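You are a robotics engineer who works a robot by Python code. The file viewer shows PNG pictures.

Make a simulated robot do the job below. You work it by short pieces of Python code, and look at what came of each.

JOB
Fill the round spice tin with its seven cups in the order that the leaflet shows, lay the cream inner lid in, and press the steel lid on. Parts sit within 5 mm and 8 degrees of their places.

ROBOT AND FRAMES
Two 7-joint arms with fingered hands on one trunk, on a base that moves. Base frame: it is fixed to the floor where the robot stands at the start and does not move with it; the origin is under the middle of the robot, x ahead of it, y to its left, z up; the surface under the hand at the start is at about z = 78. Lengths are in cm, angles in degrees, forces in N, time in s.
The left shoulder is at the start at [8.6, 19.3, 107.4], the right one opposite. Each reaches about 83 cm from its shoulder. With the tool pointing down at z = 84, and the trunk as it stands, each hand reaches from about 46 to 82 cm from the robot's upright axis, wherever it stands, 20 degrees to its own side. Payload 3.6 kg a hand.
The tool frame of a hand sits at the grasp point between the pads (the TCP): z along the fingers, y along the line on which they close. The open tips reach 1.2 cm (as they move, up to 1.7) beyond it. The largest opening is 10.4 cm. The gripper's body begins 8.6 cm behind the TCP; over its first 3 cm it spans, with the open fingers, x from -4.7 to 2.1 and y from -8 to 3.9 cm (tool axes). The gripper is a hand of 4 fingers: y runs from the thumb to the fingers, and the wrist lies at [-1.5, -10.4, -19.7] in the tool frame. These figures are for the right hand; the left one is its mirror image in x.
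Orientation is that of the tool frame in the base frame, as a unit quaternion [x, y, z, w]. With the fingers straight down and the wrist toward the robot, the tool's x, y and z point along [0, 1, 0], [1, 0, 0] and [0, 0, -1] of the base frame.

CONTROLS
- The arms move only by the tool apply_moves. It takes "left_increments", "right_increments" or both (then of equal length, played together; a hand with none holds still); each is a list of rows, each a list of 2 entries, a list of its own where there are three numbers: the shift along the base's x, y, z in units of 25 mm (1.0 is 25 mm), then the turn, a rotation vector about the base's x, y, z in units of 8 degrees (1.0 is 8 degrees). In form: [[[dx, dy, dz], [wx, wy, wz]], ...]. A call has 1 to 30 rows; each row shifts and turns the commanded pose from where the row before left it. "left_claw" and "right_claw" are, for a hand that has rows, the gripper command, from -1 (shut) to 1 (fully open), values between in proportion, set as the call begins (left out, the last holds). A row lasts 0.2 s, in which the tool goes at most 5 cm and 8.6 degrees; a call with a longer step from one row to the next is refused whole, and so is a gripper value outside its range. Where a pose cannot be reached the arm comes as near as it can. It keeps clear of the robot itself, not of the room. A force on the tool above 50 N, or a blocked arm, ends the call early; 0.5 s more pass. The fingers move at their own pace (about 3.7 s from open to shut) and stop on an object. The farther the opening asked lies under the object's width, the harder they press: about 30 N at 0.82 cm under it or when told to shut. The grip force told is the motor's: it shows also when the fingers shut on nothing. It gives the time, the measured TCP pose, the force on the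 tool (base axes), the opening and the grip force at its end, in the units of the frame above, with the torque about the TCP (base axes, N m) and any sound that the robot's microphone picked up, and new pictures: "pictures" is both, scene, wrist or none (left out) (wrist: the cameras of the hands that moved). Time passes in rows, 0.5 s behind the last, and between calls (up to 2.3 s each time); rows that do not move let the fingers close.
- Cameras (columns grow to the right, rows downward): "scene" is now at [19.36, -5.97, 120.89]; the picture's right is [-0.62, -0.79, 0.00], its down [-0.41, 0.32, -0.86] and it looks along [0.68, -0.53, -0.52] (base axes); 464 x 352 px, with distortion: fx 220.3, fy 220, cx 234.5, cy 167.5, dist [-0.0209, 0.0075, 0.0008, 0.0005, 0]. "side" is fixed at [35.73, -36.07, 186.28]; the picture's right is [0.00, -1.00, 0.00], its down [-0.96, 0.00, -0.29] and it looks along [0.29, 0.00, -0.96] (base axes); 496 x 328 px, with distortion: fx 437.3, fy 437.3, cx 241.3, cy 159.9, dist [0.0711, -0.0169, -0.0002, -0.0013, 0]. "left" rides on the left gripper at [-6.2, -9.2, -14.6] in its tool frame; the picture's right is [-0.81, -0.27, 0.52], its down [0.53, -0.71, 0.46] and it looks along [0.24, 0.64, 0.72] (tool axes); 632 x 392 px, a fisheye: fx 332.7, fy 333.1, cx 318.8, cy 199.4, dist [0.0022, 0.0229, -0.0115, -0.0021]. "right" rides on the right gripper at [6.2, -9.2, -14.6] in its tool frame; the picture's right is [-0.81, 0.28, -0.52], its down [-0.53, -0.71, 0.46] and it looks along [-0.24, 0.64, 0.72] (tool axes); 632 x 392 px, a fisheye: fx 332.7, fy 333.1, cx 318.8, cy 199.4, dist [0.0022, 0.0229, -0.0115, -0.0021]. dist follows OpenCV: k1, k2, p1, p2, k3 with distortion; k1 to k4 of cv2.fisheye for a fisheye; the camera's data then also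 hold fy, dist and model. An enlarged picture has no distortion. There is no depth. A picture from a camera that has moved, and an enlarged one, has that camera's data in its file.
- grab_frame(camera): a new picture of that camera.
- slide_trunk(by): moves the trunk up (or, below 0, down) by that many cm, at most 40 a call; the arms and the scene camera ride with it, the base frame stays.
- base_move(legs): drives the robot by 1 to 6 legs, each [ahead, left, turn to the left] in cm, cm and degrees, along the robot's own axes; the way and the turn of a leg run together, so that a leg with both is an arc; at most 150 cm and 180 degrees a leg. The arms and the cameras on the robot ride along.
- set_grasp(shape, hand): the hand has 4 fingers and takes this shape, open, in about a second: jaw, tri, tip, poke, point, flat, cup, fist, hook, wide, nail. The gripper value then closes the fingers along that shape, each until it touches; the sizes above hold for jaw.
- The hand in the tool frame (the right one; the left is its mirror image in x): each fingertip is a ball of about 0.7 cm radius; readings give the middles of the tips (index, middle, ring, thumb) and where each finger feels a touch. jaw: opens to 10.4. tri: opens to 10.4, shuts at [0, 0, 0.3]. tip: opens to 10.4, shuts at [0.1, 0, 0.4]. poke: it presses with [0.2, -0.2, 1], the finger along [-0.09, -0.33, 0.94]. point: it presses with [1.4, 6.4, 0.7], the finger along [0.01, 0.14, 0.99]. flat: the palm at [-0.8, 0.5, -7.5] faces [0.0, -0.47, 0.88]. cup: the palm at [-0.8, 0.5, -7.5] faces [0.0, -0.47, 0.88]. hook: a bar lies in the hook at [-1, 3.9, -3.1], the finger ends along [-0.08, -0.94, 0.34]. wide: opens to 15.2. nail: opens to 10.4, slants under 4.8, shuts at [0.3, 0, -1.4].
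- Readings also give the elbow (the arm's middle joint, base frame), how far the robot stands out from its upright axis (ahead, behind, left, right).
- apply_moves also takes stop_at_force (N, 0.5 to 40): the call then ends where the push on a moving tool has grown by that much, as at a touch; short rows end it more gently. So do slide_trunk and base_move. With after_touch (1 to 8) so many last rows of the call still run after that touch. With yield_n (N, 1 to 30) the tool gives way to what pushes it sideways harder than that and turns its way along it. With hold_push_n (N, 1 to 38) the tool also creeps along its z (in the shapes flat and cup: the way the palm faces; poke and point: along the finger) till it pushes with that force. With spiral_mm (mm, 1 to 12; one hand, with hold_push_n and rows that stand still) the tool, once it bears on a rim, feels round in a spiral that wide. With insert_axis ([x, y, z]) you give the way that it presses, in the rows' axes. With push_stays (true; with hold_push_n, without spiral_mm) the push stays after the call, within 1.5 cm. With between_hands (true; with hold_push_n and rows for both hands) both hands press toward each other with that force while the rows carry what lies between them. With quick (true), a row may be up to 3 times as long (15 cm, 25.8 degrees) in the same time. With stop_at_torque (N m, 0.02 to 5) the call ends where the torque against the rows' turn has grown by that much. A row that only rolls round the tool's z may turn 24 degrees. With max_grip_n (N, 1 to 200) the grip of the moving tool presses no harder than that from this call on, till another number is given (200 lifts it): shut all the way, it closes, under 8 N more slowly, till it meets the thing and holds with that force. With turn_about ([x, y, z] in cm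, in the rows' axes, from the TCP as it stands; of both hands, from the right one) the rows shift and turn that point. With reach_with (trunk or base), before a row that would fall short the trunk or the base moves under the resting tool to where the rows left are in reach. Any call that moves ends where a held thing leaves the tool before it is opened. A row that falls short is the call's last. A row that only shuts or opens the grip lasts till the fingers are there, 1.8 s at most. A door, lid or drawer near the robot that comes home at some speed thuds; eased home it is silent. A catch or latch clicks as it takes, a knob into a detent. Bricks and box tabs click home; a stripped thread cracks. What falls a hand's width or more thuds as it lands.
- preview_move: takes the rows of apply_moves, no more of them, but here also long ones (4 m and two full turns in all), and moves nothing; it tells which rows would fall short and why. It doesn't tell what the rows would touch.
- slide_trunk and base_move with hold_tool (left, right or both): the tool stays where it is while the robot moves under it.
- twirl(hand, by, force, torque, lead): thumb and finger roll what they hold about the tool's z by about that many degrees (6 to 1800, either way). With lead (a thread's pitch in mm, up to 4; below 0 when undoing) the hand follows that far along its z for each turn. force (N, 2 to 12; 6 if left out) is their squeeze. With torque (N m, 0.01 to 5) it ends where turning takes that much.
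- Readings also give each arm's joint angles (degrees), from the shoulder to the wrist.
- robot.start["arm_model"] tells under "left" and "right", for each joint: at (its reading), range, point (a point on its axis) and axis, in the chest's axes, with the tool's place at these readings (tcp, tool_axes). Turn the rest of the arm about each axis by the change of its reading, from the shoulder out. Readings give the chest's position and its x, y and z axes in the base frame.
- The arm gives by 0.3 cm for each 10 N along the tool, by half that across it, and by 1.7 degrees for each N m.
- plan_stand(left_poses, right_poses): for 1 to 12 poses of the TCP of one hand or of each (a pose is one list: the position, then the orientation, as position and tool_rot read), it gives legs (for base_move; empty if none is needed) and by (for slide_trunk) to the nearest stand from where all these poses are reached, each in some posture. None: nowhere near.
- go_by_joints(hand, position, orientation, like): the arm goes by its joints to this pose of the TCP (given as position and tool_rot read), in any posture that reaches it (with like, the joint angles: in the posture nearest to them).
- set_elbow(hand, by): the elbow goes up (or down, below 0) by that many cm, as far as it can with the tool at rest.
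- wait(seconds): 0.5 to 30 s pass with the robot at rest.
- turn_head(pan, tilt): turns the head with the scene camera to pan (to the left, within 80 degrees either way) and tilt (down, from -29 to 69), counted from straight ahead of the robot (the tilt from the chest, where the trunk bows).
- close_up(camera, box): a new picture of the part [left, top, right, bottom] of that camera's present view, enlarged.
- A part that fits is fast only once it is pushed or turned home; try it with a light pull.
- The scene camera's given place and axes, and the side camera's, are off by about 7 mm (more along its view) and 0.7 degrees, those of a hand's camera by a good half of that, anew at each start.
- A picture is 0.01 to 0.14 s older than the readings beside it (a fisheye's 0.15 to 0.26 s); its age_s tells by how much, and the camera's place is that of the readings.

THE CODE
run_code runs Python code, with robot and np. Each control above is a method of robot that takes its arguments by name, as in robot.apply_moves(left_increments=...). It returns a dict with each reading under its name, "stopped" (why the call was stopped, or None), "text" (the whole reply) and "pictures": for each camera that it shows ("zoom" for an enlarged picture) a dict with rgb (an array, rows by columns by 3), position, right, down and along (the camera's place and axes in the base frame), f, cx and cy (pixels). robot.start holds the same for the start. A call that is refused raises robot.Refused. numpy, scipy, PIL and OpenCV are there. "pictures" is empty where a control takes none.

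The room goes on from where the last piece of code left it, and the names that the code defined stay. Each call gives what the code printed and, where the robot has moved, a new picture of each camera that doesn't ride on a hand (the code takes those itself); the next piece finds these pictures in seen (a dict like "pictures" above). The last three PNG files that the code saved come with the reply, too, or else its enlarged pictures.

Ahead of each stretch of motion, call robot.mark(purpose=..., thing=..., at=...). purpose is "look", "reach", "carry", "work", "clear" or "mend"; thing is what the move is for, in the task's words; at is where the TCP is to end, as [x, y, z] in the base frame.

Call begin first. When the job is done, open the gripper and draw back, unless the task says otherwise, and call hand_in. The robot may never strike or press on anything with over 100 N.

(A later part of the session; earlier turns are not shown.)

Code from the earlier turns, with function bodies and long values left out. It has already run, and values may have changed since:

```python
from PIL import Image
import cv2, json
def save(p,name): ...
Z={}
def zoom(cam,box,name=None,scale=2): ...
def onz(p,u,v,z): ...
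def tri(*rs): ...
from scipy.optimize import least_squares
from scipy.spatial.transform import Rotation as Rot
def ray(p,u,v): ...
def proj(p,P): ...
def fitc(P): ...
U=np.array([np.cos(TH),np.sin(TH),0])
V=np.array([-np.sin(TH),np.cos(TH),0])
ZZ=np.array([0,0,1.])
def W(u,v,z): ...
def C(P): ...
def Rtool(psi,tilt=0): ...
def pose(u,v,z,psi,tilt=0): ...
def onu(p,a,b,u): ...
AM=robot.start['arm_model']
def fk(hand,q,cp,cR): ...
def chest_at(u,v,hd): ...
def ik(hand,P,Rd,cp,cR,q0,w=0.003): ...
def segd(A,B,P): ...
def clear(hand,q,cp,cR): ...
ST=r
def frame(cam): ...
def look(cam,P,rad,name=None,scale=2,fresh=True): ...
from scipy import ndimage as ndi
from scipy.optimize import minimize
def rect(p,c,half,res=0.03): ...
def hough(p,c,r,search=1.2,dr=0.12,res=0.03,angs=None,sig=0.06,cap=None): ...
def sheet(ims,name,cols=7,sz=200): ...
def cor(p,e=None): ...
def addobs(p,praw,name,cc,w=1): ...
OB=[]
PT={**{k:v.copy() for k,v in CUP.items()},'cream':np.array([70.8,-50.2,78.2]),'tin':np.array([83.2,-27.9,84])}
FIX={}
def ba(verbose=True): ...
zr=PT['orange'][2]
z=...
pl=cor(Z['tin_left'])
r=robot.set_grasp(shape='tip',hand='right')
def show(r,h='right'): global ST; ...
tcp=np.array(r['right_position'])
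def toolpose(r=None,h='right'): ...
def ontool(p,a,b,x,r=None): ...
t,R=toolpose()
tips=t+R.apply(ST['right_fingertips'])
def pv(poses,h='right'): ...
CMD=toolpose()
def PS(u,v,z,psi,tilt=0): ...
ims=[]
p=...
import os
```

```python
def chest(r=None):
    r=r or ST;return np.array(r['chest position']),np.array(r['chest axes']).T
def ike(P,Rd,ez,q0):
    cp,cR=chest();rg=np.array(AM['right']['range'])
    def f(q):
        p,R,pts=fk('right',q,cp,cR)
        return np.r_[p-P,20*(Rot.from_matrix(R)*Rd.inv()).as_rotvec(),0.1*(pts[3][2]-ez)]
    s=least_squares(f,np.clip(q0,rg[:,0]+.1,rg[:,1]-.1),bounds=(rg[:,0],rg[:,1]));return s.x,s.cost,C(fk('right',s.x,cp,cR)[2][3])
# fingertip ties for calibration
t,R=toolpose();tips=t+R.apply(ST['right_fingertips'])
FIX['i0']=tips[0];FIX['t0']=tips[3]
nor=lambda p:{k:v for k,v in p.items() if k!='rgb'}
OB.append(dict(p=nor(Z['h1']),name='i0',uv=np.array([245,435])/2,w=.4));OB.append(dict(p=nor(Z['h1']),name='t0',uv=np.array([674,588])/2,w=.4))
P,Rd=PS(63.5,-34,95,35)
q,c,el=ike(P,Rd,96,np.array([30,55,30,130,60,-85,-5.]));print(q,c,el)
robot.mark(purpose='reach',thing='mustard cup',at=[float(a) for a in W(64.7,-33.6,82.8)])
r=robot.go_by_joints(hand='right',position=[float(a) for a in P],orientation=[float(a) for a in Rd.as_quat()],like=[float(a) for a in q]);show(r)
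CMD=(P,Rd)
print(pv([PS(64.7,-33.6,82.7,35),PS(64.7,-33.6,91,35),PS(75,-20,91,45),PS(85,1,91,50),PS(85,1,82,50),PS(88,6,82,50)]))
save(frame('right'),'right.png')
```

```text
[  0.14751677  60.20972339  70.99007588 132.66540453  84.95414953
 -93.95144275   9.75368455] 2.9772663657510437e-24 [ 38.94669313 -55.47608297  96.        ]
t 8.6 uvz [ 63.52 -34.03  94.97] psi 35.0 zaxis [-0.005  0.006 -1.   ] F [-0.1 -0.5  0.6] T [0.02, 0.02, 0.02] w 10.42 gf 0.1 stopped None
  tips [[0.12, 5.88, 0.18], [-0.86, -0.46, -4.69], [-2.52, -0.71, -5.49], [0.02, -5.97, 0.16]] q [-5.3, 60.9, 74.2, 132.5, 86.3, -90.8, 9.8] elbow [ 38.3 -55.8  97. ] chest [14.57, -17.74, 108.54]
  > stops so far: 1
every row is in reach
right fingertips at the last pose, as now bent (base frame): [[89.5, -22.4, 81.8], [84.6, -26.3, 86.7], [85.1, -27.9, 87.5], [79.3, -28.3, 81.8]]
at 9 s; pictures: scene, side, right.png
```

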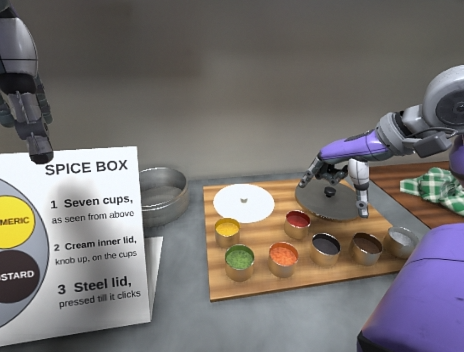

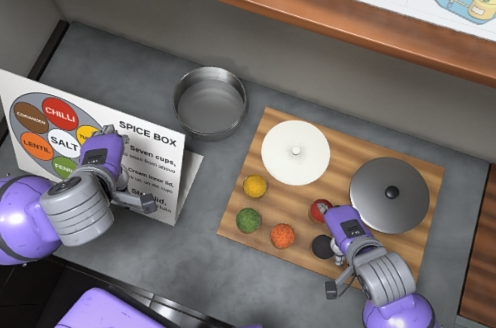

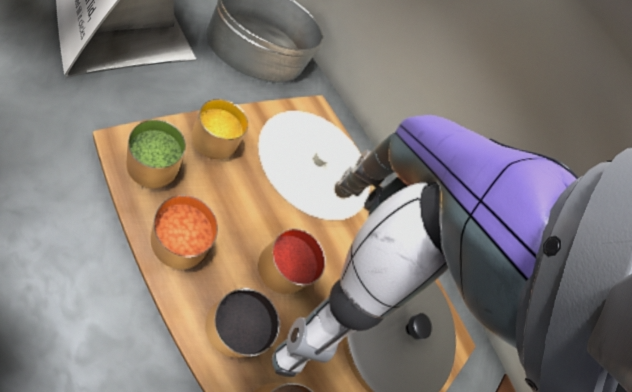

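```python
def meas(cam,names,add=True,search=0.5):
    frame(cam);ims=[]
    for nm in names:
        c=PT[nm];rad={'cream':8.8,'tin':9.1}.get(nm,2.85)
        praw=look(cam,c,rad*1.25+1,fresh=False);p=cor(praw)
        cc,rr,s,vis=hough(p,c,rad,search=search,res=.03 if rad<3 else .05,sig=.15 if nm=='tin' else .06,dr=.06)
        print(cam,nm,C(cc).round(2),'d',C(cc-c)[:2].round(2),round(rr,3),round(s,2));ims.append(vis)
        if add: addobs(p,praw,nm,cc,.5 if nm=='tin' else .8)
    return ims
meas('right',['yellow','green','orange','red','black','cream']);ba()
def rows_of(poses,start=None):
    t,R=start or CMD;rows=[]
    for P,Rd in poses:
        rows.append([list(map(float,(P-t)/2.5)),list(map(float,np.degrees((Rd*R.inv()).as_rotvec())/8))]);t,R=P,Rd
    return rows
def path(wps,step=3.5,blend=2.0,n=None,astep=7.0):
    pts=[CMD]+list(wps);R0=pts[0][1]
    X=np.array([np.r_[P,np.degrees((R*R0.inv()).as_rotvec())] for P,R in pts])
    L=np.maximum(np.linalg.norm(np.diff(X[:,:3],axis=0),axis=1),np.linalg.norm(np.diff(X[:,3:],axis=0),axis=1)*step/astep)+1e-6
    s=np.r_[0,np.cumsum(L)];g=np.linspace(0,s[-1],400);D=np.stack([np.interp(g,s,X[:,k]) for k in range(6)],1)
    k=int(min(150,blend/s[-1]*400))
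    if k>1 and len(pts)>2:
        Dp=np.vstack([2*D[0]-D[k:0:-1],D,2*D[-1]-D[-2:-k-2:-1]]);D=ndi.uniform_filter1d(Dp,2*k+1,axis=0)[k:-k]
    if n is None:
        n=2
        while True:
            w=np.minimum(1,np.minimum(np.arange(1,n+1),np.arange(n,0,-1))/3)
            if s[-1]*w.max()/w.sum()<=step: break
            n+=1
    w=np.minimum(1,np.minimum(np.arange(1,n+1),np.arange(n,0,-1))/3);gs=np.cumsum(w)/w.sum()*s[-1]
    Y=np.stack([np.interp(gs,g,D[:,k]) for k in range(6)],1)
    return [(y[:3],Rot.from_rotvec(np.radians(y[3:]))*R0) for y in Y]
def claw(w): return float(np.clip(w/10.4*2-1,-1,1))
def go(wps,step=3.5,blend=2.0,n=None,w=None,still=0,**kw):
    global CMD
    ps=path(wps,step,blend,n) if wps else []
    rows=rows_of(ps)+[[[0,0,0],[0,0,0]]]*still
    if w is not None: kw['right_claw']=claw(w)
    r=robot.apply_moves(right_increments=rows,**kw);show(r)
    if r['stopped'] or 'hold_push_n' in kw or 'yield_n' in kw: CMD=toolpose(r)
    elif ps: CMD=ps[-1]
    t,R=toolpose(r);print('  err',C(t-CMD[0]).round(2),np.degrees(C((R*CMD[1].inv()).as_rotvec())).round(2))
    return r
def mark(purpose,thing,P): robot.mark(purpose=purpose,thing=thing,at=[round(float(a),1) for a in P])
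def dirv(a): return W(np.cos(np.radians(a)),np.sin(np.radians(a)),0)
G=PT['black']+2.86*dirv(35)
mark('reach','mustard cup',G-[0,0,.35])
r=go([(G+[0,0,4],Rtool(35)),(G+[0,0,2.0],Rtool(35))],n=13,w=2.2)
meas('right',['yellow','green','orange','red','black']);ba()
look('scene',G+[0,0,3],7,'h1');look('right',G,6,'h2',1)
```

```text
right yellow [ 70.51 -15.32  83.12] d [ 0.15 -0.13] 2.81 4.5
right green [ 62.17 -16.66  83.12] d [ 0.18 -0.11] 2.842 3.51
right orange [ 61.57 -25.5   83.12] d [ 0.15 -0.06] 2.803 4.11
right red [ 70.43 -32.33  83.12] d [ 0.09 -0.06] 2.809 4.2
right black [ 62.46 -35.23  83.12] d [ 0.11 -0.02] 2.824 3.86
right cream [ 83.62 -21.78  79.1 ] d [ 0.16 -0.1 ] 8.834 3.82
side [-0.12  0.25 -0.93  0.28 -0.05 -0.05] [0.46 0.48 0.43 0.27 0.25 0.21]
scene [ 0.07  0.11  0.68  0.54  0.57 -0.32] [0.19 0.16 0.18 0.21 0.21 0.15]
left [ 0.05 -0.38  0.04  0.14 -0.   -0.24] [0.21 0.22 0.22 0.23 0.21 0.25]
right [-0.39  0.08 -0.37  0.09  0.34 -0.04] [0.15 0.17 0.15 0.13 0.11 0.18]
yellow [ 70.71 -15.25  82.96] [0.19 0.17 0.21]
green [ 62.28 -16.61  82.95] [0.15 0.17 0.21]
orange [ 61.67 -25.54  82.96] [0.14 0.17 0.21]
red [ 70.65 -32.44  82.96] [0.16 0.19 0.21]
black [ 62.59 -35.36  82.96] [0.13 0.19 0.21]
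brown [ 61.46 -44.35  82.96] [0.13 0.22 0.21]
white [ 61.97 -53.61  82.95] [0.14 0.26 0.21]
cream [ 83.9  -21.81  79.04] [0.24 0.18 0.26]
tin [87.46  3.34 84.86] [0.34 0.23 0.29]
rms 0.59 []
t 11.4 uvz [ 64.84 -33.86  84.9 ] psi 35.0 zaxis [-0.005  0.006 -1.   ] F [0.3 0.2 0.6] T [0.02, 0.01, 0.02] w 2.18 gf 0.1 stopped None
  tips [[-0.05, 1.84, 0.32], [-0.86, -0.46, -4.69], [-2.52, -0.71, -5.49], [-0.04, -1.88, 0.34]] q [-8.9, 52.6, 58.1, 131.6, 73.0, -76.3, 3.1] elbow [ 34.3 -55.4  94.1] chest [14.57, -17.74, 108.54]
  > right joints allow a turn about the tool's z of: [170.0, -200.0]
  > stops so far: 1
  err [-0.09 -0.14 -0.06] [ 0.32  0.26 -0.02]
right yellow [ 70.7  -15.1   82.96] d [-0.01  0.15] 2.851 4.34
right green [ 62.23 -16.51  82.95] d [-0.05  0.11] 2.864 3.59
right orange [ 61.61 -25.46  82.96] d [-0.06  0.08] 2.845 4.09
right red [ 70.57 -32.33  82.96] d [-0.08  0.11] 2.81 2.42
right black [ 62.52 -35.3   82.96] d [-0.07  0.06] 2.886 3.1
side [-0.07  0.24 -0.77  0.24 -0.1  -0.01] [0.46 0.48 0.32 0.26 0.25 0.2 ]
scene [ 0.08  0.04  0.68  0.43  0.56 -0.29] [0.18 0.15 0.17 0.2  0.21 0.15]
left [ 0.06 -0.34  0.05  0.13  0.   -0.22] [0.21 0.21 0.21 0.22 0.21 0.24]
right [-0.34  0.09 -0.33  0.11  0.18  0.08] [0.14 0.15 0.15 0.11 0.08 0.17]
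yellow [ 70.62 -15.23  83.02] [0.15 0.16 0.17]
green [ 62.21 -16.58  83.02] [0.13 0.16 0.17]
orange [ 61.6  -25.5   83.02] [0.12 0.16 0.17]
red [ 70.54 -32.37  83.02] [0.13 0.17 0.17]
black [ 62.51 -35.29  83.02] [0.12 0.17 0.17]
brown [ 61.37 -44.25  83.02] [0.12 0.2  0.17]
white [ 61.87 -53.49  83.02] [0.14 0.22 0.17]
cream [ 83.77 -21.78  79.06] [0.19 0.18 0.22]
tin [87.33  3.3  84.95] [0.29 0.22 0.26]
rms 0.8 [('right', 'green', 2.2)]
at 11 s; pictures: scene, side, h1.png, h2.png
```

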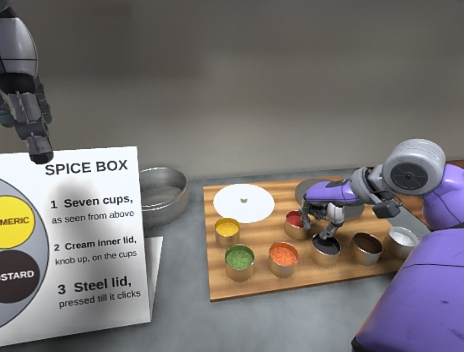

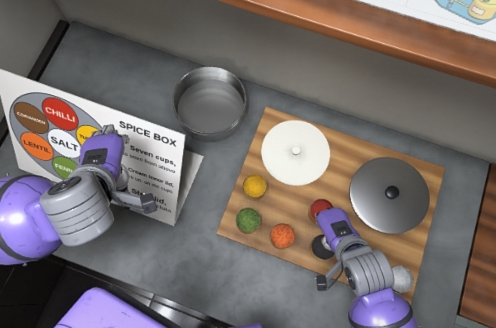

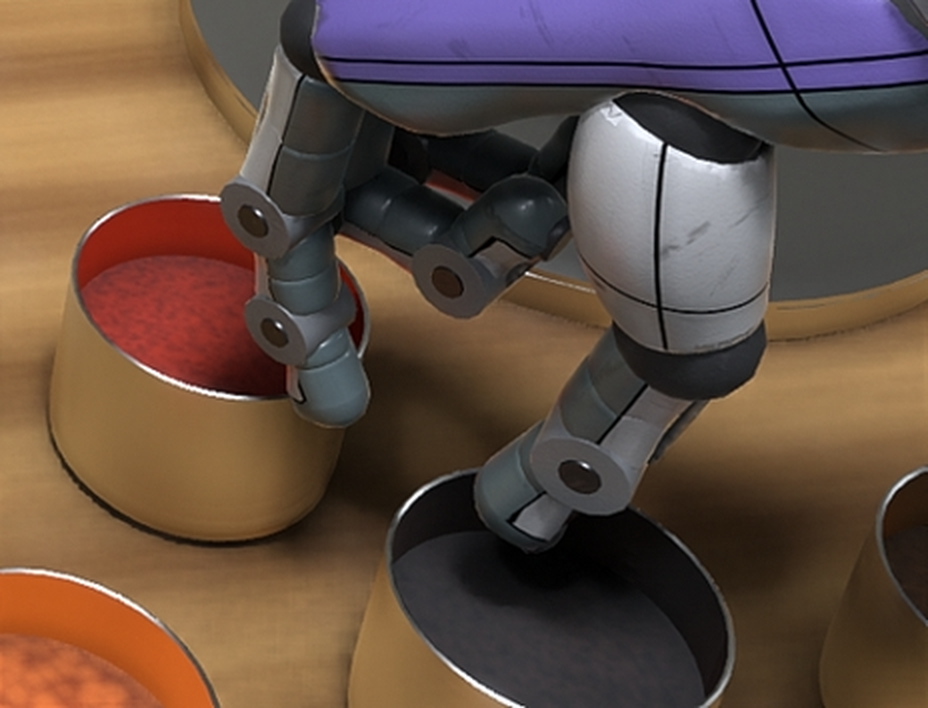

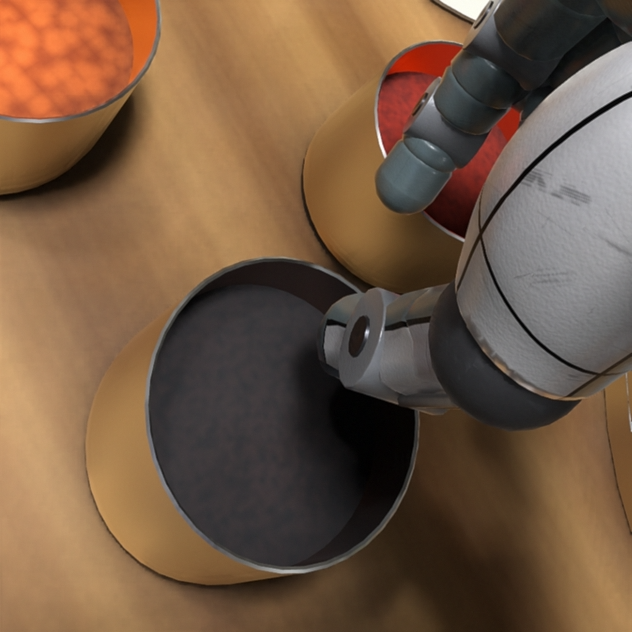

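```python
t,R=toolpose();tips=t+R.apply(ST['right_fingertips'])
print(proj(cor(Z['h1']),tips[[0,3]])*2,proj(cor(Z['h2']),tips[[0,3]]), Z['h2']['f']*.7/18.5)
FIX['i1']=tips[0]
OB.append(dict(p=nor(Z['h1']),name='i1',uv=np.array([332,390])/2,w=.5));OB.append(dict(p=nor(Z['h2']),name='i1',uv=np.array([408,180.]),w=.6))
OB[:]=[o for i,o in enumerate(OB) if not(o['name']=='red' and i>len(OB)-7)]
ba()
CMD=toolpose()
G=PT['black']+2.86*dirv(35)
r=go([(G+[0,0,-0.3],Rtool(35))],n=5,w=1.5,stop_at_force=4)
```

```text
[[345.83917139 385.72046823]
 [535.0453009  499.71337775]] [[404.76706825 191.2770855 ]
 [352.94467912 348.11177743]] 34.96216216216216
side [-0.11  0.19 -0.6   0.15  0.03  0.01] [0.45 0.47 0.31 0.26 0.24 0.21]
scene [ 0.12  0.06  0.84  0.39  0.74 -0.34] [0.17 0.15 0.13 0.17 0.2  0.15]
left [ 0.18 -0.34 -0.    0.14  0.1  -0.21] [0.21 0.2  0.21 0.22 0.21 0.23]
right [-0.35  0.25 -0.3   0.07  0.26  0.11] [0.07 0.09 0.13 0.1  0.08 0.17]
yellow [ 70.6  -15.44  82.99] [0.12 0.09 0.12]
green [ 62.19 -16.79  82.99] [0.11 0.09 0.12]
orange [ 61.58 -25.68  82.99] [0.09 0.08 0.12]
red [ 70.51 -32.56  82.99] [0.1  0.09 0.12]
black [ 62.48 -35.46  82.99] [0.09 0.09 0.12]
brown [ 61.35 -44.43  82.99] [0.09 0.12 0.12]
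white [ 61.84 -53.68  82.99] [0.11 0.14 0.12]
cream [ 83.72 -22.    79.04] [0.16 0.1  0.17]
tin [87.28  3.04 84.92] [0.26 0.16 0.23]
rms 0.85 [('right', 'green', 2.3)]
t 13.2 uvz [ 64.99 -33.7   83.08] psi 35.0 zaxis [ 0.003 -0.005 -1.   ] F [ 0.1 -0.2  1.5] T [0.0, 0.03, 0.03] w 1.63 gf 0.0 stopped stopped in row 5 (right hand): the force on the tool changed by as much as was asked; the commanded pose now lies on the row's line, as far along as the tool got
  tips [[0.16, 1.38, 0.43], [-0.86, -0.46, -4.69], [-2.52, -0.71, -5.49], [0.04, -1.6, 0.3]] q [-9.5, 51.4, 55.0, 131.7, 69.9, -73.7, 2.5] elbow [ 33.8 -55.2  93.6] chest [14.56, -17.73, 108.54]
  > right_touch: [-, -, -, [0.29, -1.96, 1.19]]
  > right joints allow a turn about the tool's z of: [90.0, -200.0]
  > stops so far: 1
  > stopped in row 5 (right hand): the force on the tool changed by as much as was asked; the commanded pose now lies on the row's line, as far along as the tool got
  err [0. 0. 0.] [0. 0. 0.]
at 13 s; pictures: scene, side
```

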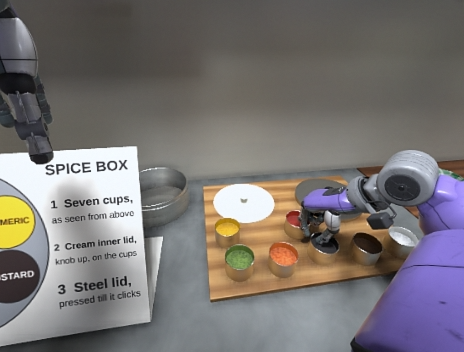

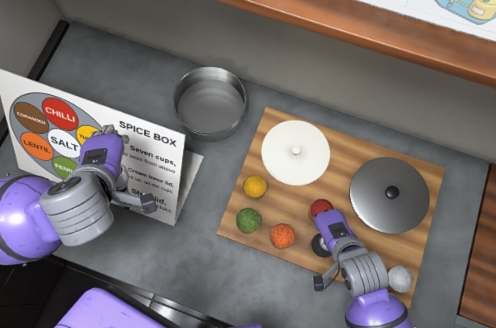

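```python
meas('right',['green','orange','black'],add=False)
look('scene',G+[0,0,1],5.5,'h1');look('right',G,6,'h2',1)
p=cor(Z['sc_cups2']|{'cam':'scene'})
cc,rr,s,vis=hough(p,PT['black'],2.85);print(C(cc))
for d in (1.1,1.3,1.5,1.7): print('fill',d,fitc(C([onz(p,a/2,b/2,cc[2]-d) for a,b in [(97,405),(125,391),(170,388),(220,401),(260,428),(272,446)]])))
```

```text
right green [ 62.18 -16.82  82.99] d [-0.01 -0.03] 2.828 3.65
right orange [ 61.56 -25.67  82.99] d [-0.02  0.01] 2.815 4.23
right black [ 62.83 -35.26  82.99] d [0.35 0.2 ] 2.865 3.2
[ 62.62843522 -35.57510989  82.99289965]
fill 1.1 (array([ 62.16, -35.23]), np.float64(2.65), array([ 0.01, -0.02,  0.01,  0.01, -0.01,  0.  ]))
fill 1.3 (array([ 62.37, -35.42]), np.float64(2.67), array([ 0.01, -0.02,  0.01,  0.01, -0.01,  0.  ]))
fill 1.5 (array([ 62.59, -35.6 ]), np.float64(2.68), array([ 0.01, -0.02,  0.01,  0.01, -0.01,  0.  ]))
fill 1.7 (array([ 62.8 , -35.79]), np.float64(2.7), array([ 0.01, -0.02,  0.01,  0.01, -0.01,  0.  ]))
at 13 s; pictures: h1.png, h2.png
```

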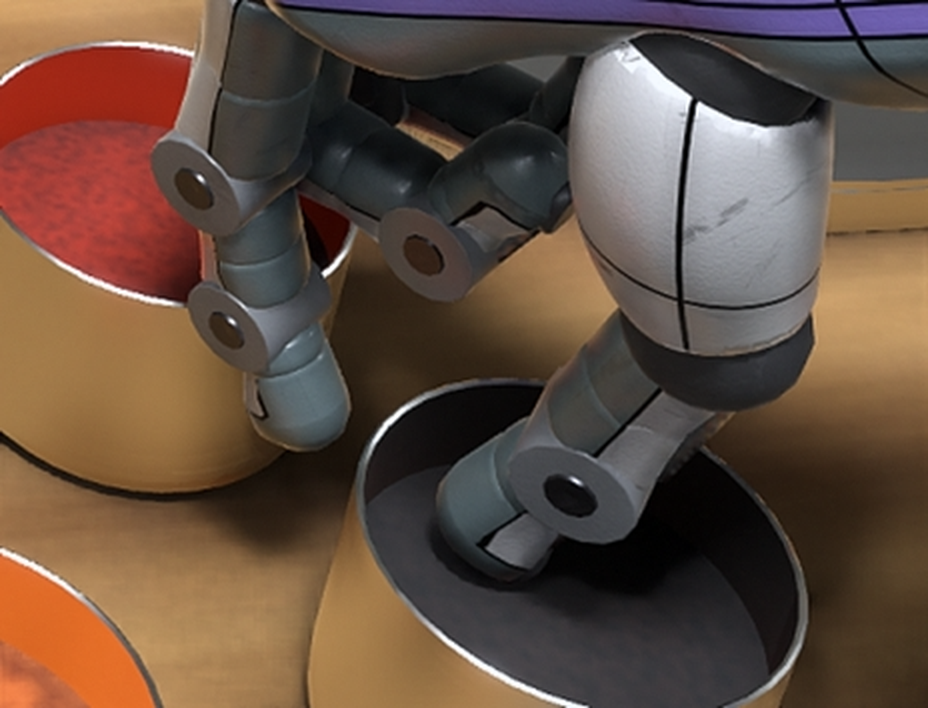

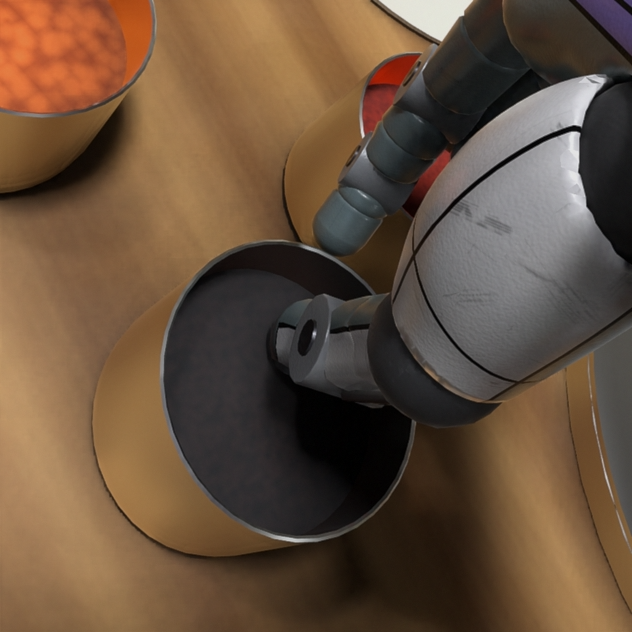

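```python
t,R=toolpose();tips=t+R.apply(ST['right_fingertips'])
ims=[];rs=[]
for k in ('h1','h2'):
    p=cor(Z[k]);im=cv2.resize(p['rgb'],None,fx=2,fy=2,interpolation=cv2.INTER_CUBIC)
    for X,rad in ((tips[0],.7),(tips[3],.8),(t+R.apply([0.29,-1.96,1.19]),.05)):
        c=proj(p,X)[0]*2;cv2.circle(im,(int(c[0]),int(c[1])),int(2*p['f']*rad/((X-p['position'])@p['along'])),(0,255,0),1)
    ims.append(im)
    cc,rr,s,vis=hough(p,W(62.83,-35.26,83),2.85,search=.5);rs.append(ray(p,*proj(p,cc)[0]));print(C(cc),rr)
print(C(tri(*rs)[0]),tri(*rs)[1])
X,e=tri(ray(cor(Z['h1']),300/2,402/2),ray(cor(Z['h2']),339,230));print(C(X),C(tips[0]),e)
sheet(ims,'sheet.png',2,800)
```

```text
[ 62.87672702 -35.30041902  83.        ] 2.843710052709488
[ 62.82089074 -35.25663276  83.        ] 2.8606570383014676
[ 62.79456095 -35.24723525  83.07601573] [np.float64(0.019568319559477538), np.float64(0.019568319559472087)]
[ 66.32280924 -33.02307046  82.29357764] [ 66.03200516 -32.77770229  82.64813169] [np.float64(0.028914316745572734), np.float64(0.028914316745572786)]
at 13 s; pictures: sheet.png
```

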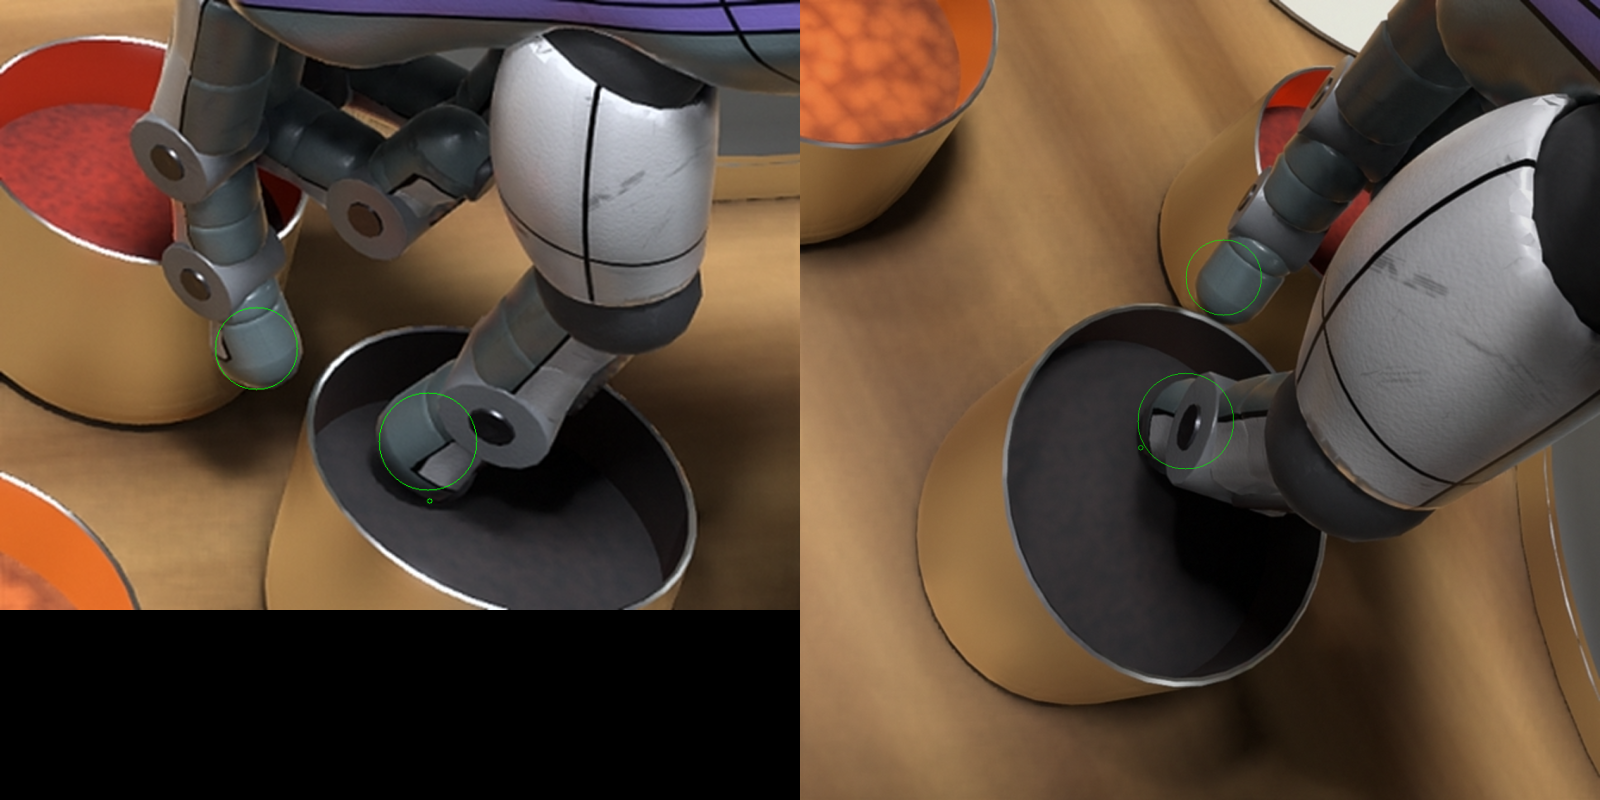

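```python
r=go([(CMD[0]+0.1*dirv(35)+[0,0,0.06],Rtool(35))],n=2,w=0,still=5,max_grip_n=18)
meas('right',['black'],add=False)
look('scene',G+[0,0,0],6,'h1');look('right',G,6,'h2',1)
```

```text
t 15.0 uvz [ 65.04 -33.64  83.08] psi 35.0 zaxis [ 0.003 -0.003 -1.   ] F [-0.1 -0.1  0.1] T [-0.03, 0.0, -0.01] w 0.0 gf 17.7 stopped None
  tips [[0.18, 0.39, 0.36], [-0.94, -0.32, -5.43], [-2.48, -0.69, -6.12], [0.02, -0.64, 0.23]] q [-9.4, 51.5, 54.9, 131.6, 69.8, -73.6, 2.6] elbow [ 34.  -55.1  93.5] chest [14.57, -17.75, 108.54]
  > left_mean force: [0.09, 0.01, -0.08]
  > right_mean force: [-0.27, 0.21, 0.18]
  > right_touch: [[0.08, -0.01, 0.48], -, -, [-0.03, -0.21, 0.2]]
  > right joints allow a turn about the tool's z of: [90.0, -200.0]
  > stops so far: 1
  err [-0.03  0.   -0.06] [-0.18 -0.19 -0.02]
right black [ 62.93 -35.55  82.99] d [ 0.45 -0.1 ] 2.904 3.04
at 15 s; pictures: scene, side, h1.png, h2.png
```

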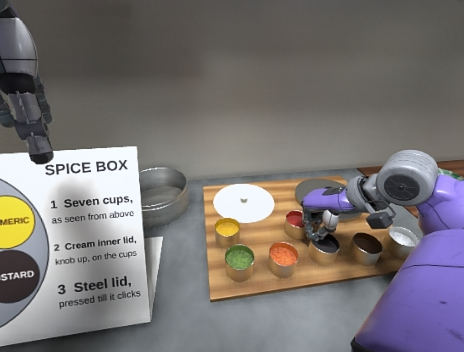

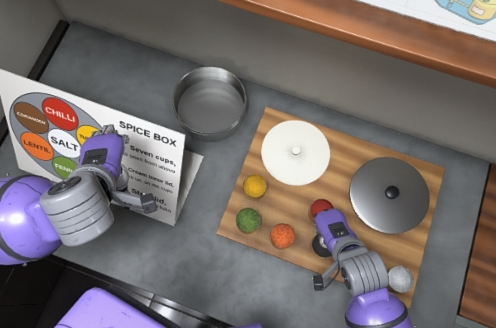

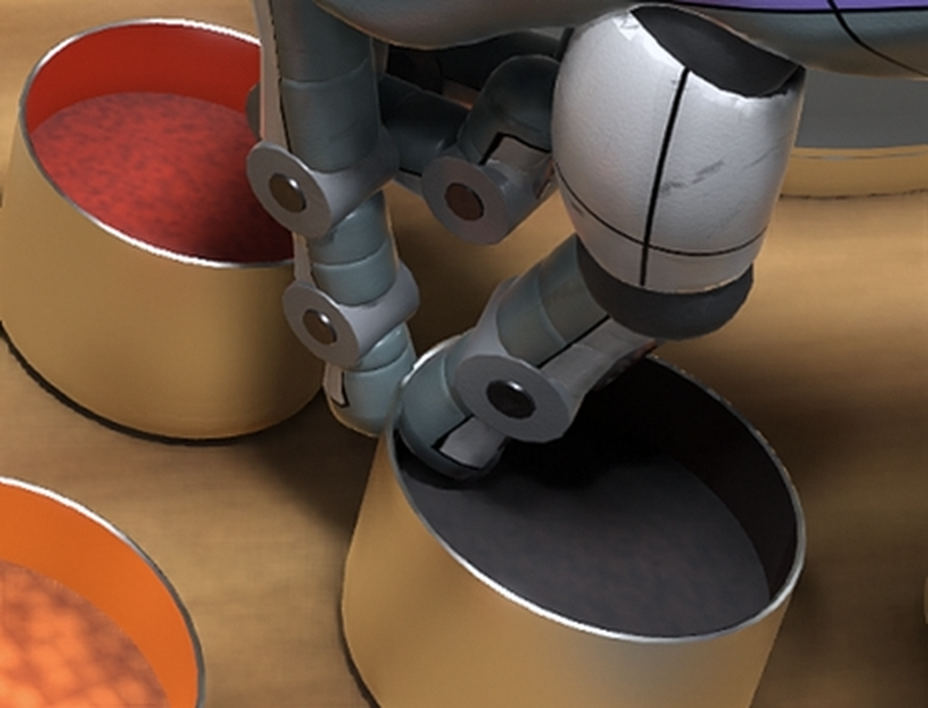

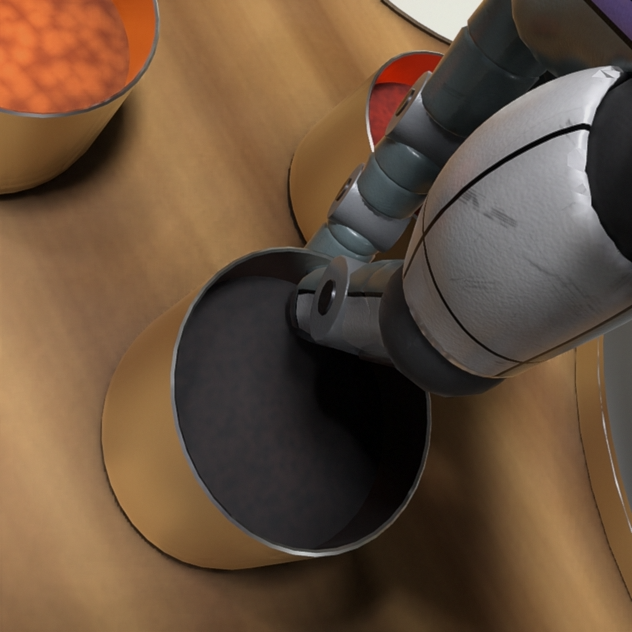

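```python
CH=4.05
def edgemap(p,sig):
    lab=cv2.cvtColor(np.asarray(p['rgb']),cv2.COLOR_RGB2LAB).astype(float)*np.array([0.8,1.5,1.5])
    s0=max(1.0,sig*.5)
    gy=np.stack([ndi.gaussian_filter(lab[...,k],s0,order=(1,0)) for k in range(3)],-1)
    gx=np.stack([ndi.gaussian_filter(lab[...,k],s0,order=(0,1)) for k in range(3)],-1)
    return [ndi.gaussian_filter((a*b).sum(-1),sig) for a,b in((gx,gx),(gy,gy),(gx,gy))]
def cupedges(p,x):
    c=x[:3];Rc=Rot.from_rotvec(np.radians(x[3]*U+x[4]*V));n=Rc.apply(ZZ)
    a=np.radians(np.arange(0,360,4.));e=Rc.apply(np.c_[np.cos(a),np.sin(a),0*a]);tg=np.cross(n,e);o=p['position']
    P=[c+2.86*e];T=[tg];Wt=[np.ones(len(a))]
    B=c-n*3.95+2.86*e;v=o-B;v/=np.linalg.norm(v,axis=1)[:,None];P.append(B);T.append(tg);Wt.append(((v*e).sum(1)>0.1)*1.)
    F=c-n*1.58+2.8*e;v=o-F;k=1.58/(v@n);P.append(F);T.append(tg);Wt.append((np.linalg.norm(F+v*k[:,None]-c,axis=1)<2.55)*1.)
    h=o-c;h-=n*(h@n);d=np.linalg.norm(h);h/=d;ca=2.9/d;sa=np.sqrt(1-ca*ca)
    for sg in(1,-1):
        ee=ca*h+sg*sa*np.cross(n,h);zz=np.linspace(.6,3.6,12);P.append(c+2.9*ee-zz[:,None]*n);T.append(np.tile(n,(12,1)));Wt.append(np.ones(12))
    return np.vstack(P),np.vstack(T),np.concatenate(Wt)
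def escore(p,J,P,T,Wt):
    uv=proj(p,P);t=proj(p,P+0.02*T)-uv;t/=np.linalg.norm(t,axis=1)[:,None];nx,ny=t[:,1],-t[:,0]
    f=lambda A:ndi.map_coordinates(A,[uv[:,1],uv[:,0]],order=1,mode='constant')
    return ((np.maximum(f(J[0])*nx*nx+f(J[1])*ny*ny+2*f(J[2])*nx*ny,0)**.25)*Wt).sum()/Wt.sum()
def fitpose(praws,x0,edges=cupedges,free=[0,1,2,3,4],sigs=(.15,.07,.04),tries=5):
    ps=[cor(p) for p in praws];best=None;rng=np.random.default_rng(0);sc=np.array([.15,.15,.15,2,2])
    Js={s:[edgemap(p,s*p['f']/((x0[:3]-p['position'])@p['along'])) for p in ps] for s in sigs}
    for tr in range(tries):
        x=np.array(x0,float)
        if tr: x[free]+=(rng.normal(size=5)*sc*1.3)[free]
        for s in sigs:
            Ws=[edges(p,x)[2] for p in ps]
            def f(y):
                xx=x.copy();xx[free]=y
                return -sum(escore(p,J,*edges(p,xx)[:2],w) for p,J,w in zip(ps,Js[s],Ws))
            y=x[free];o=minimize(f,y,method='Nelder-Mead',options=dict(initial_simplex=np.vstack([y,y+np.diag(sc[free])*s/.12]),xatol=3e-3,fatol=1e-4,maxfev=350));x[free]=o.x
        if best is None or o.fun<best[0]: best=(o.fun,x.copy())
    x=best[1];ims=[]
    for p in ps:
        im=cv2.resize(p['rgb'],None,fx=2,fy=2,interpolation=cv2.INTER_CUBIC);P,T,w=edges(p,x)
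        for a in proj(p,P[w>0])*2+.5: cv2.circle(im,(int(a[0]),int(a[1])),2,(0,255,255),-1)
        ims.append(im)
    return x,-best[0],ims
def incup(x):
    t,R=toolpose();n=Rot.from_rotvec(np.radians(x[3]*U+x[4]*V)).apply(ZZ)
    return R.inv().apply(x[:3]-t),R.inv().apply(n)
mark('carry','mustard cup',PT['tin']+3.1*dirv(-120)-[0,0,2.6])
r=go([(CMD[0]+[0,0,2.0],Rtool(35))],n=4)
x,s,ims=fitpose([look('right',W(62.9,-35.5,83.5),5.5),look('scene',W(62.9,-35.5,83.5),5.5)],np.r_[W(62.9,-35.5,85),0,0])
print(C(x[:3]),x[3:],s,incup(x));sheet(ims,'sheet.png',2,700)
```

```text
t 16.2 uvz [ 65.01 -33.66  85.27] psi 35.0 zaxis [ 0.003 -0.003 -1.   ] F [-0.5 -0.6 -0.7] T [0.0, -0.04, 0.04] w 0.0 gf 17.6 stopped None
  tips [[0.18, 0.39, 0.36], [-0.9, -0.22, -5.77], [-2.44, -0.46, -6.6], [0.02, -0.64, 0.23]] q [-8.7, 53.0, 58.0, 132.1, 72.4, -76.5, 3.7] elbow [ 34.7 -55.5  93.9] chest [14.57, -17.75, 108.54]
  > right_touch: [[0.14, -0.07, 0.34], -, -, [0.02, -0.23, 0.1]]
  > right joints allow a turn about the tool's z of: [170.0, -200.0]
  > stops so far: 1
  err [-0.06 -0.02  0.13] [-0.18 -0.19 -0.02]
[ 62.88769242 -35.43036185  85.19696044] [0.11000691 0.01693607] 5.952088231236745 (array([-0.23451864, -2.75392768,  0.07166728]), array([-6.12911900e-03,  1.35693209e-05, -9.99981217e-01]))
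at 16 s; pictures: scene, side, sheet.png
```

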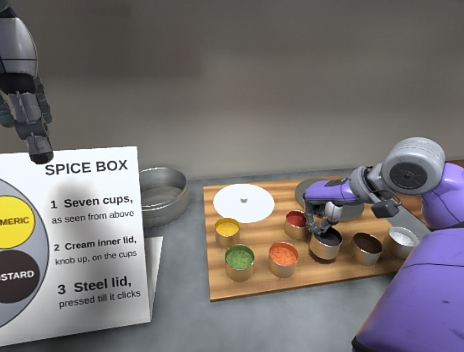

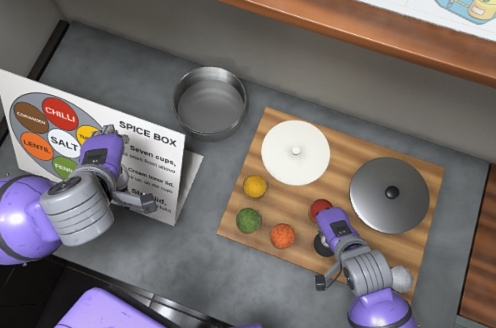

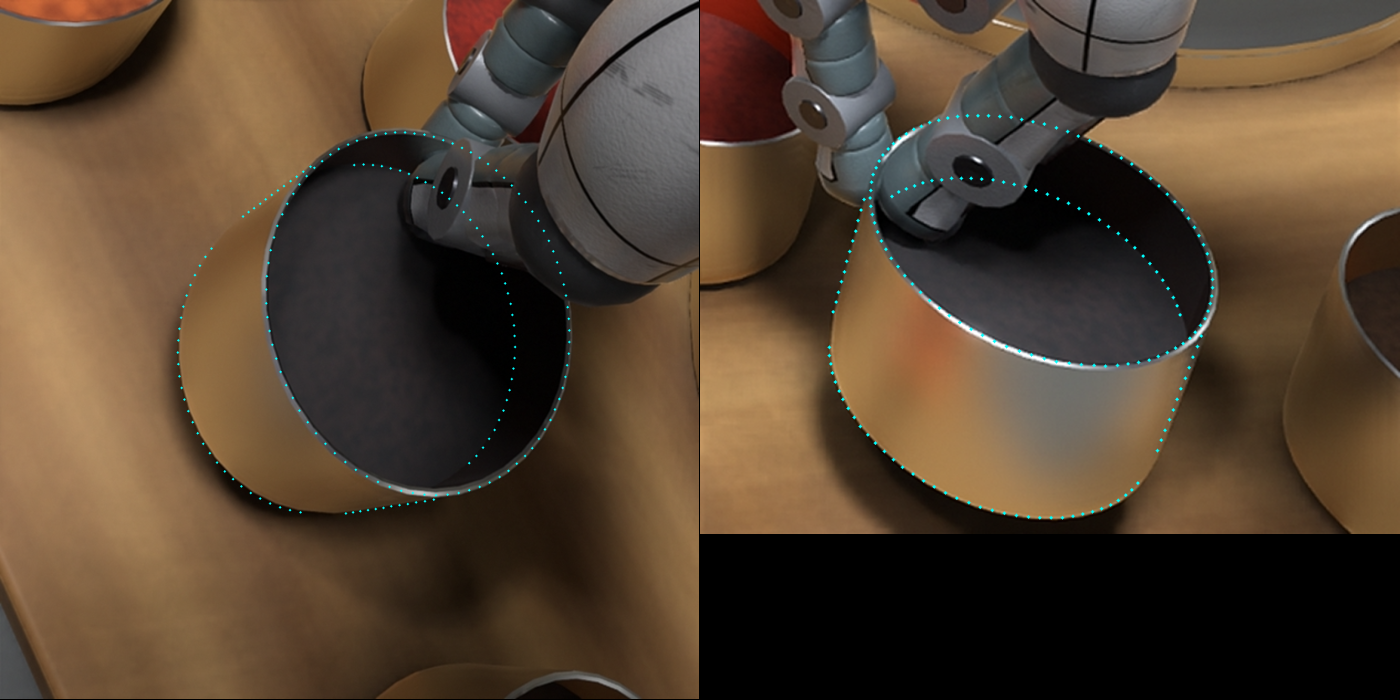

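```python
OFF,NN=incup(x)
def tcpfor(c,R): return np.array(c)-R.apply(OFF)
def slot(a,rad,z): P=PT['tin']+rad*dirv(a);P[2]=z;return P
def clr():
    print('  clear',{k:float(v) for k,v in clear('right',ST['right_joint angles'],*chest()).items()})
H=tcpfor(slot(-120,4.8,90.3),Rtool(60));print(C(H))
wps=[(CMD[0]*[1,1,0]+[0,0,89.5],Rtool(35)),(W(74,-17,91.5),Rtool(48)),(H,Rtool(60))]
print(pv(path(wps)))
r=go(wps);clr()
for c in ('left','right','side'): look(c,PT['tin']-[0,0,2],12.5,'tin_'+c,2 if c=='side' else 1)
```

```text
[86.05783291  1.38035537 90.37166728]
every row is in reach
right fingertips at the last pose, as now bent (base frame): [[81.1, -28.6, 90.0], [81.4, -29.8, 96.2], [82.1, -31.2, 97.0], [80.4, -29.4, 90.2]]
t 19.7 uvz [85.99  1.45 90.31] psi 60.2 zaxis [-0.006  0.    -1.   ] F [ 0.1  0.9 -1.6] T [0.03, 0.0, 0.02] w 0.0 gf 18.1 stopped None
  tips [[0.18, 0.39, 0.36], [-0.91, -0.3, -5.8], [-2.44, -0.46, -6.6], [0.02, -0.64, 0.23]] q [-39.9, 144.8, 62.1, 60.5, 119.9, -44.9, -15.0] elbow [ 61.6 -28.6 113.6] chest [14.57, -17.74, 108.56]
  > right_touch: [[0.06, 0.0, 0.37], -, -, [0.03, -0.24, 0.29]]
  > right joints allow a turn about the tool's z of: [50.0, -10.0]
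  > stops so far: 1
  err [-0.07  0.07 -0.06] [0.03 0.34 0.19]
  clear {'fore': 11.1, 'hand': 10.1, 'cam': 4.2, 'wall': 12.7}
at 20 s; pictures: scene, side, tin_left.png, tin_right.png, tin_side.png
```

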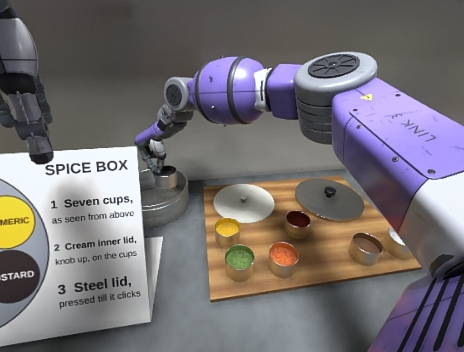

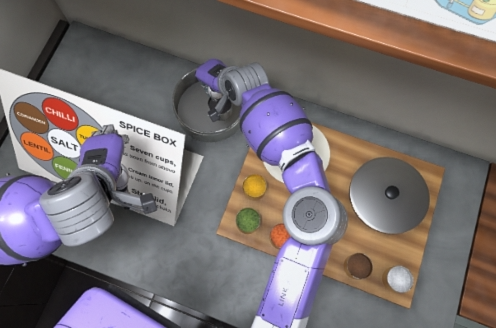

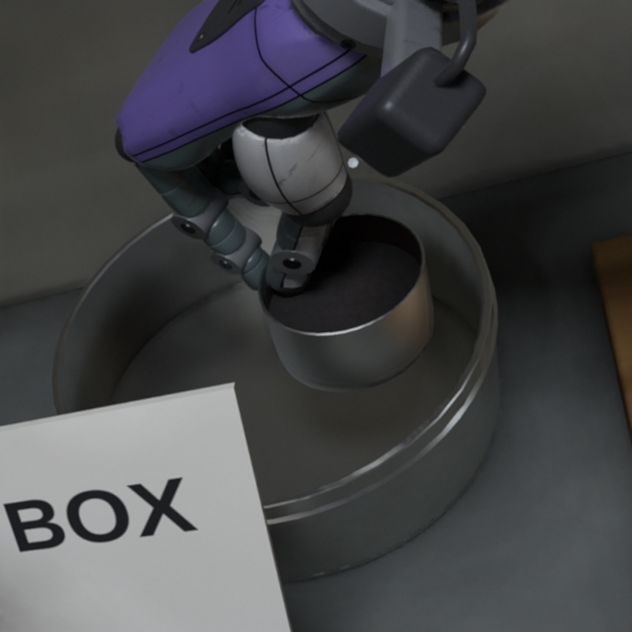

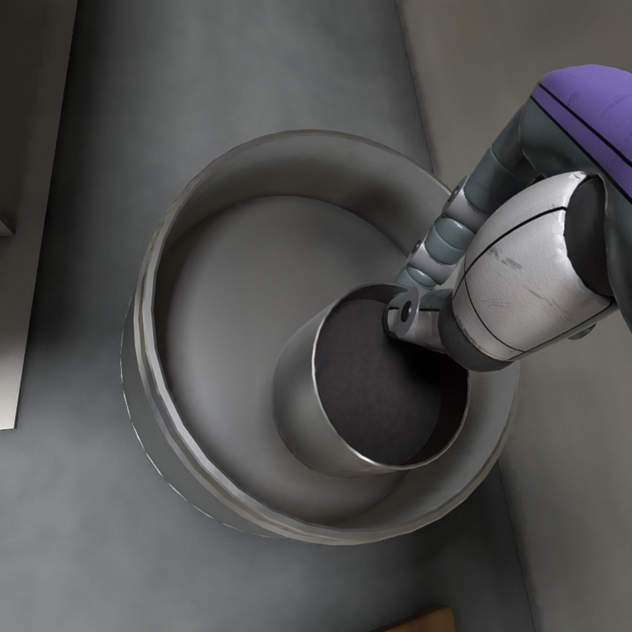

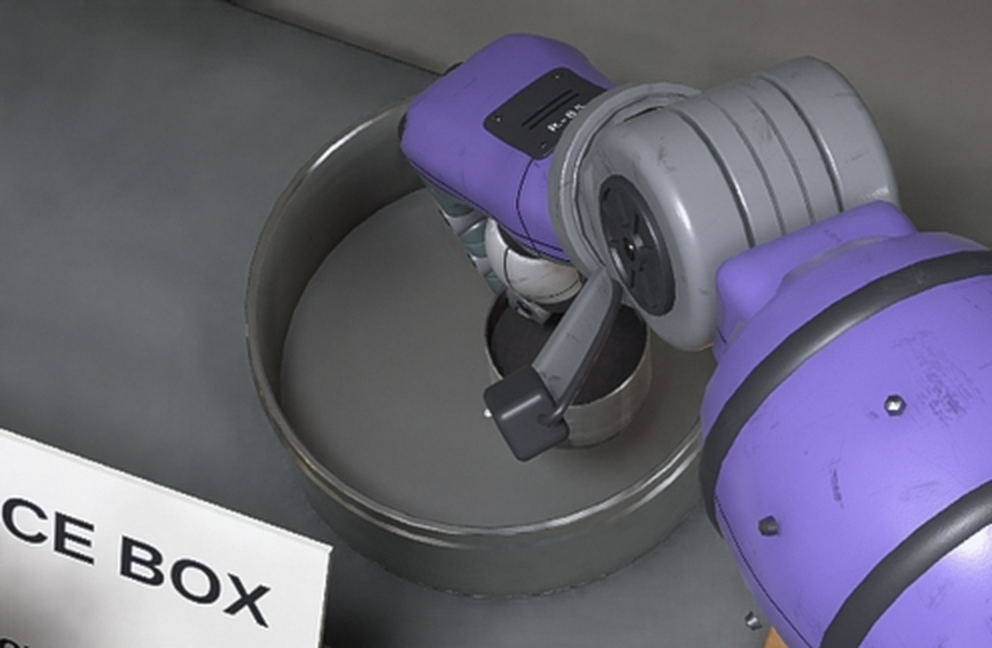

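```python
TP=dict(Ri=8.92,Ro=9.2,D=6.7,Rb=9.3,Hb=6.9)
def tinedges(p,x,tp=None):
    tp=tp or TP;c=x[:3];n=ZZ;a=np.radians(np.arange(0,360,2.5));e=np.c_[np.cos(a),np.sin(a),0*a];tg=np.cross(n,e);o=p['position']
    P=[c+tp['Ri']*e];T=[tg];Wt=[np.ones(len(a))]
    F=c-n*tp['D']+tp['Ri']*e;v=o-F;k=tp['D']/(v@n);P.append(F);T.append(tg);Wt.append((np.linalg.norm(F+v*k[:,None]-c,axis=1)<tp['Ri']-.4)*1.)
    B=c-n*tp['Hb']+tp['Rb']*e;v=o-B;v/=np.linalg.norm(v,axis=1)[:,None];P.append(B);T.append(tg);Wt.append(((v*e).sum(1)>0.1)*.5)
    return np.vstack(P),np.vstack(T),np.concatenate(Wt)
p=cor(Z['tin_right']);im=cv2.resize(p['rgb'],None,fx=3,fy=3,interpolation=cv2.INTER_CUBIC)
P,T,w=tinedges(p,np.r_[PT['tin'],0,0])
for a in proj(p,P[w>0])[::2]*3+1: cv2.circle(im,(int(a[0]),int(a[1])),2,(0,255,255),-1)
Image.fromarray(np.clip(im[360:1680,320:1620]*1.5,0,255).astype(np.uint8)).save('a.png')
t,R=toolpose();c=t+R.apply(OFF)
x,s,ims=fitpose([look(k,c-[0,0,1.5],5.5) for k in('right','scene','left')],np.r_[c,0,0],tries=3)
print(C(c),C(x[:3]),x[3:],s,incup(x));sheet(ims,'sheet.png',3,480)
```

```text
[84.82287987 -1.05893311 90.24409668] [84.78256041 -1.10174842 90.57796627] [-0.13441262  0.32385306] 6.600981665836302 (array([-0.21901194, -2.81197515, -0.26197587]), array([ 0.00168946,  0.002291  , -0.99999595]))
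at 20 s; pictures: a.png, sheet.png
```

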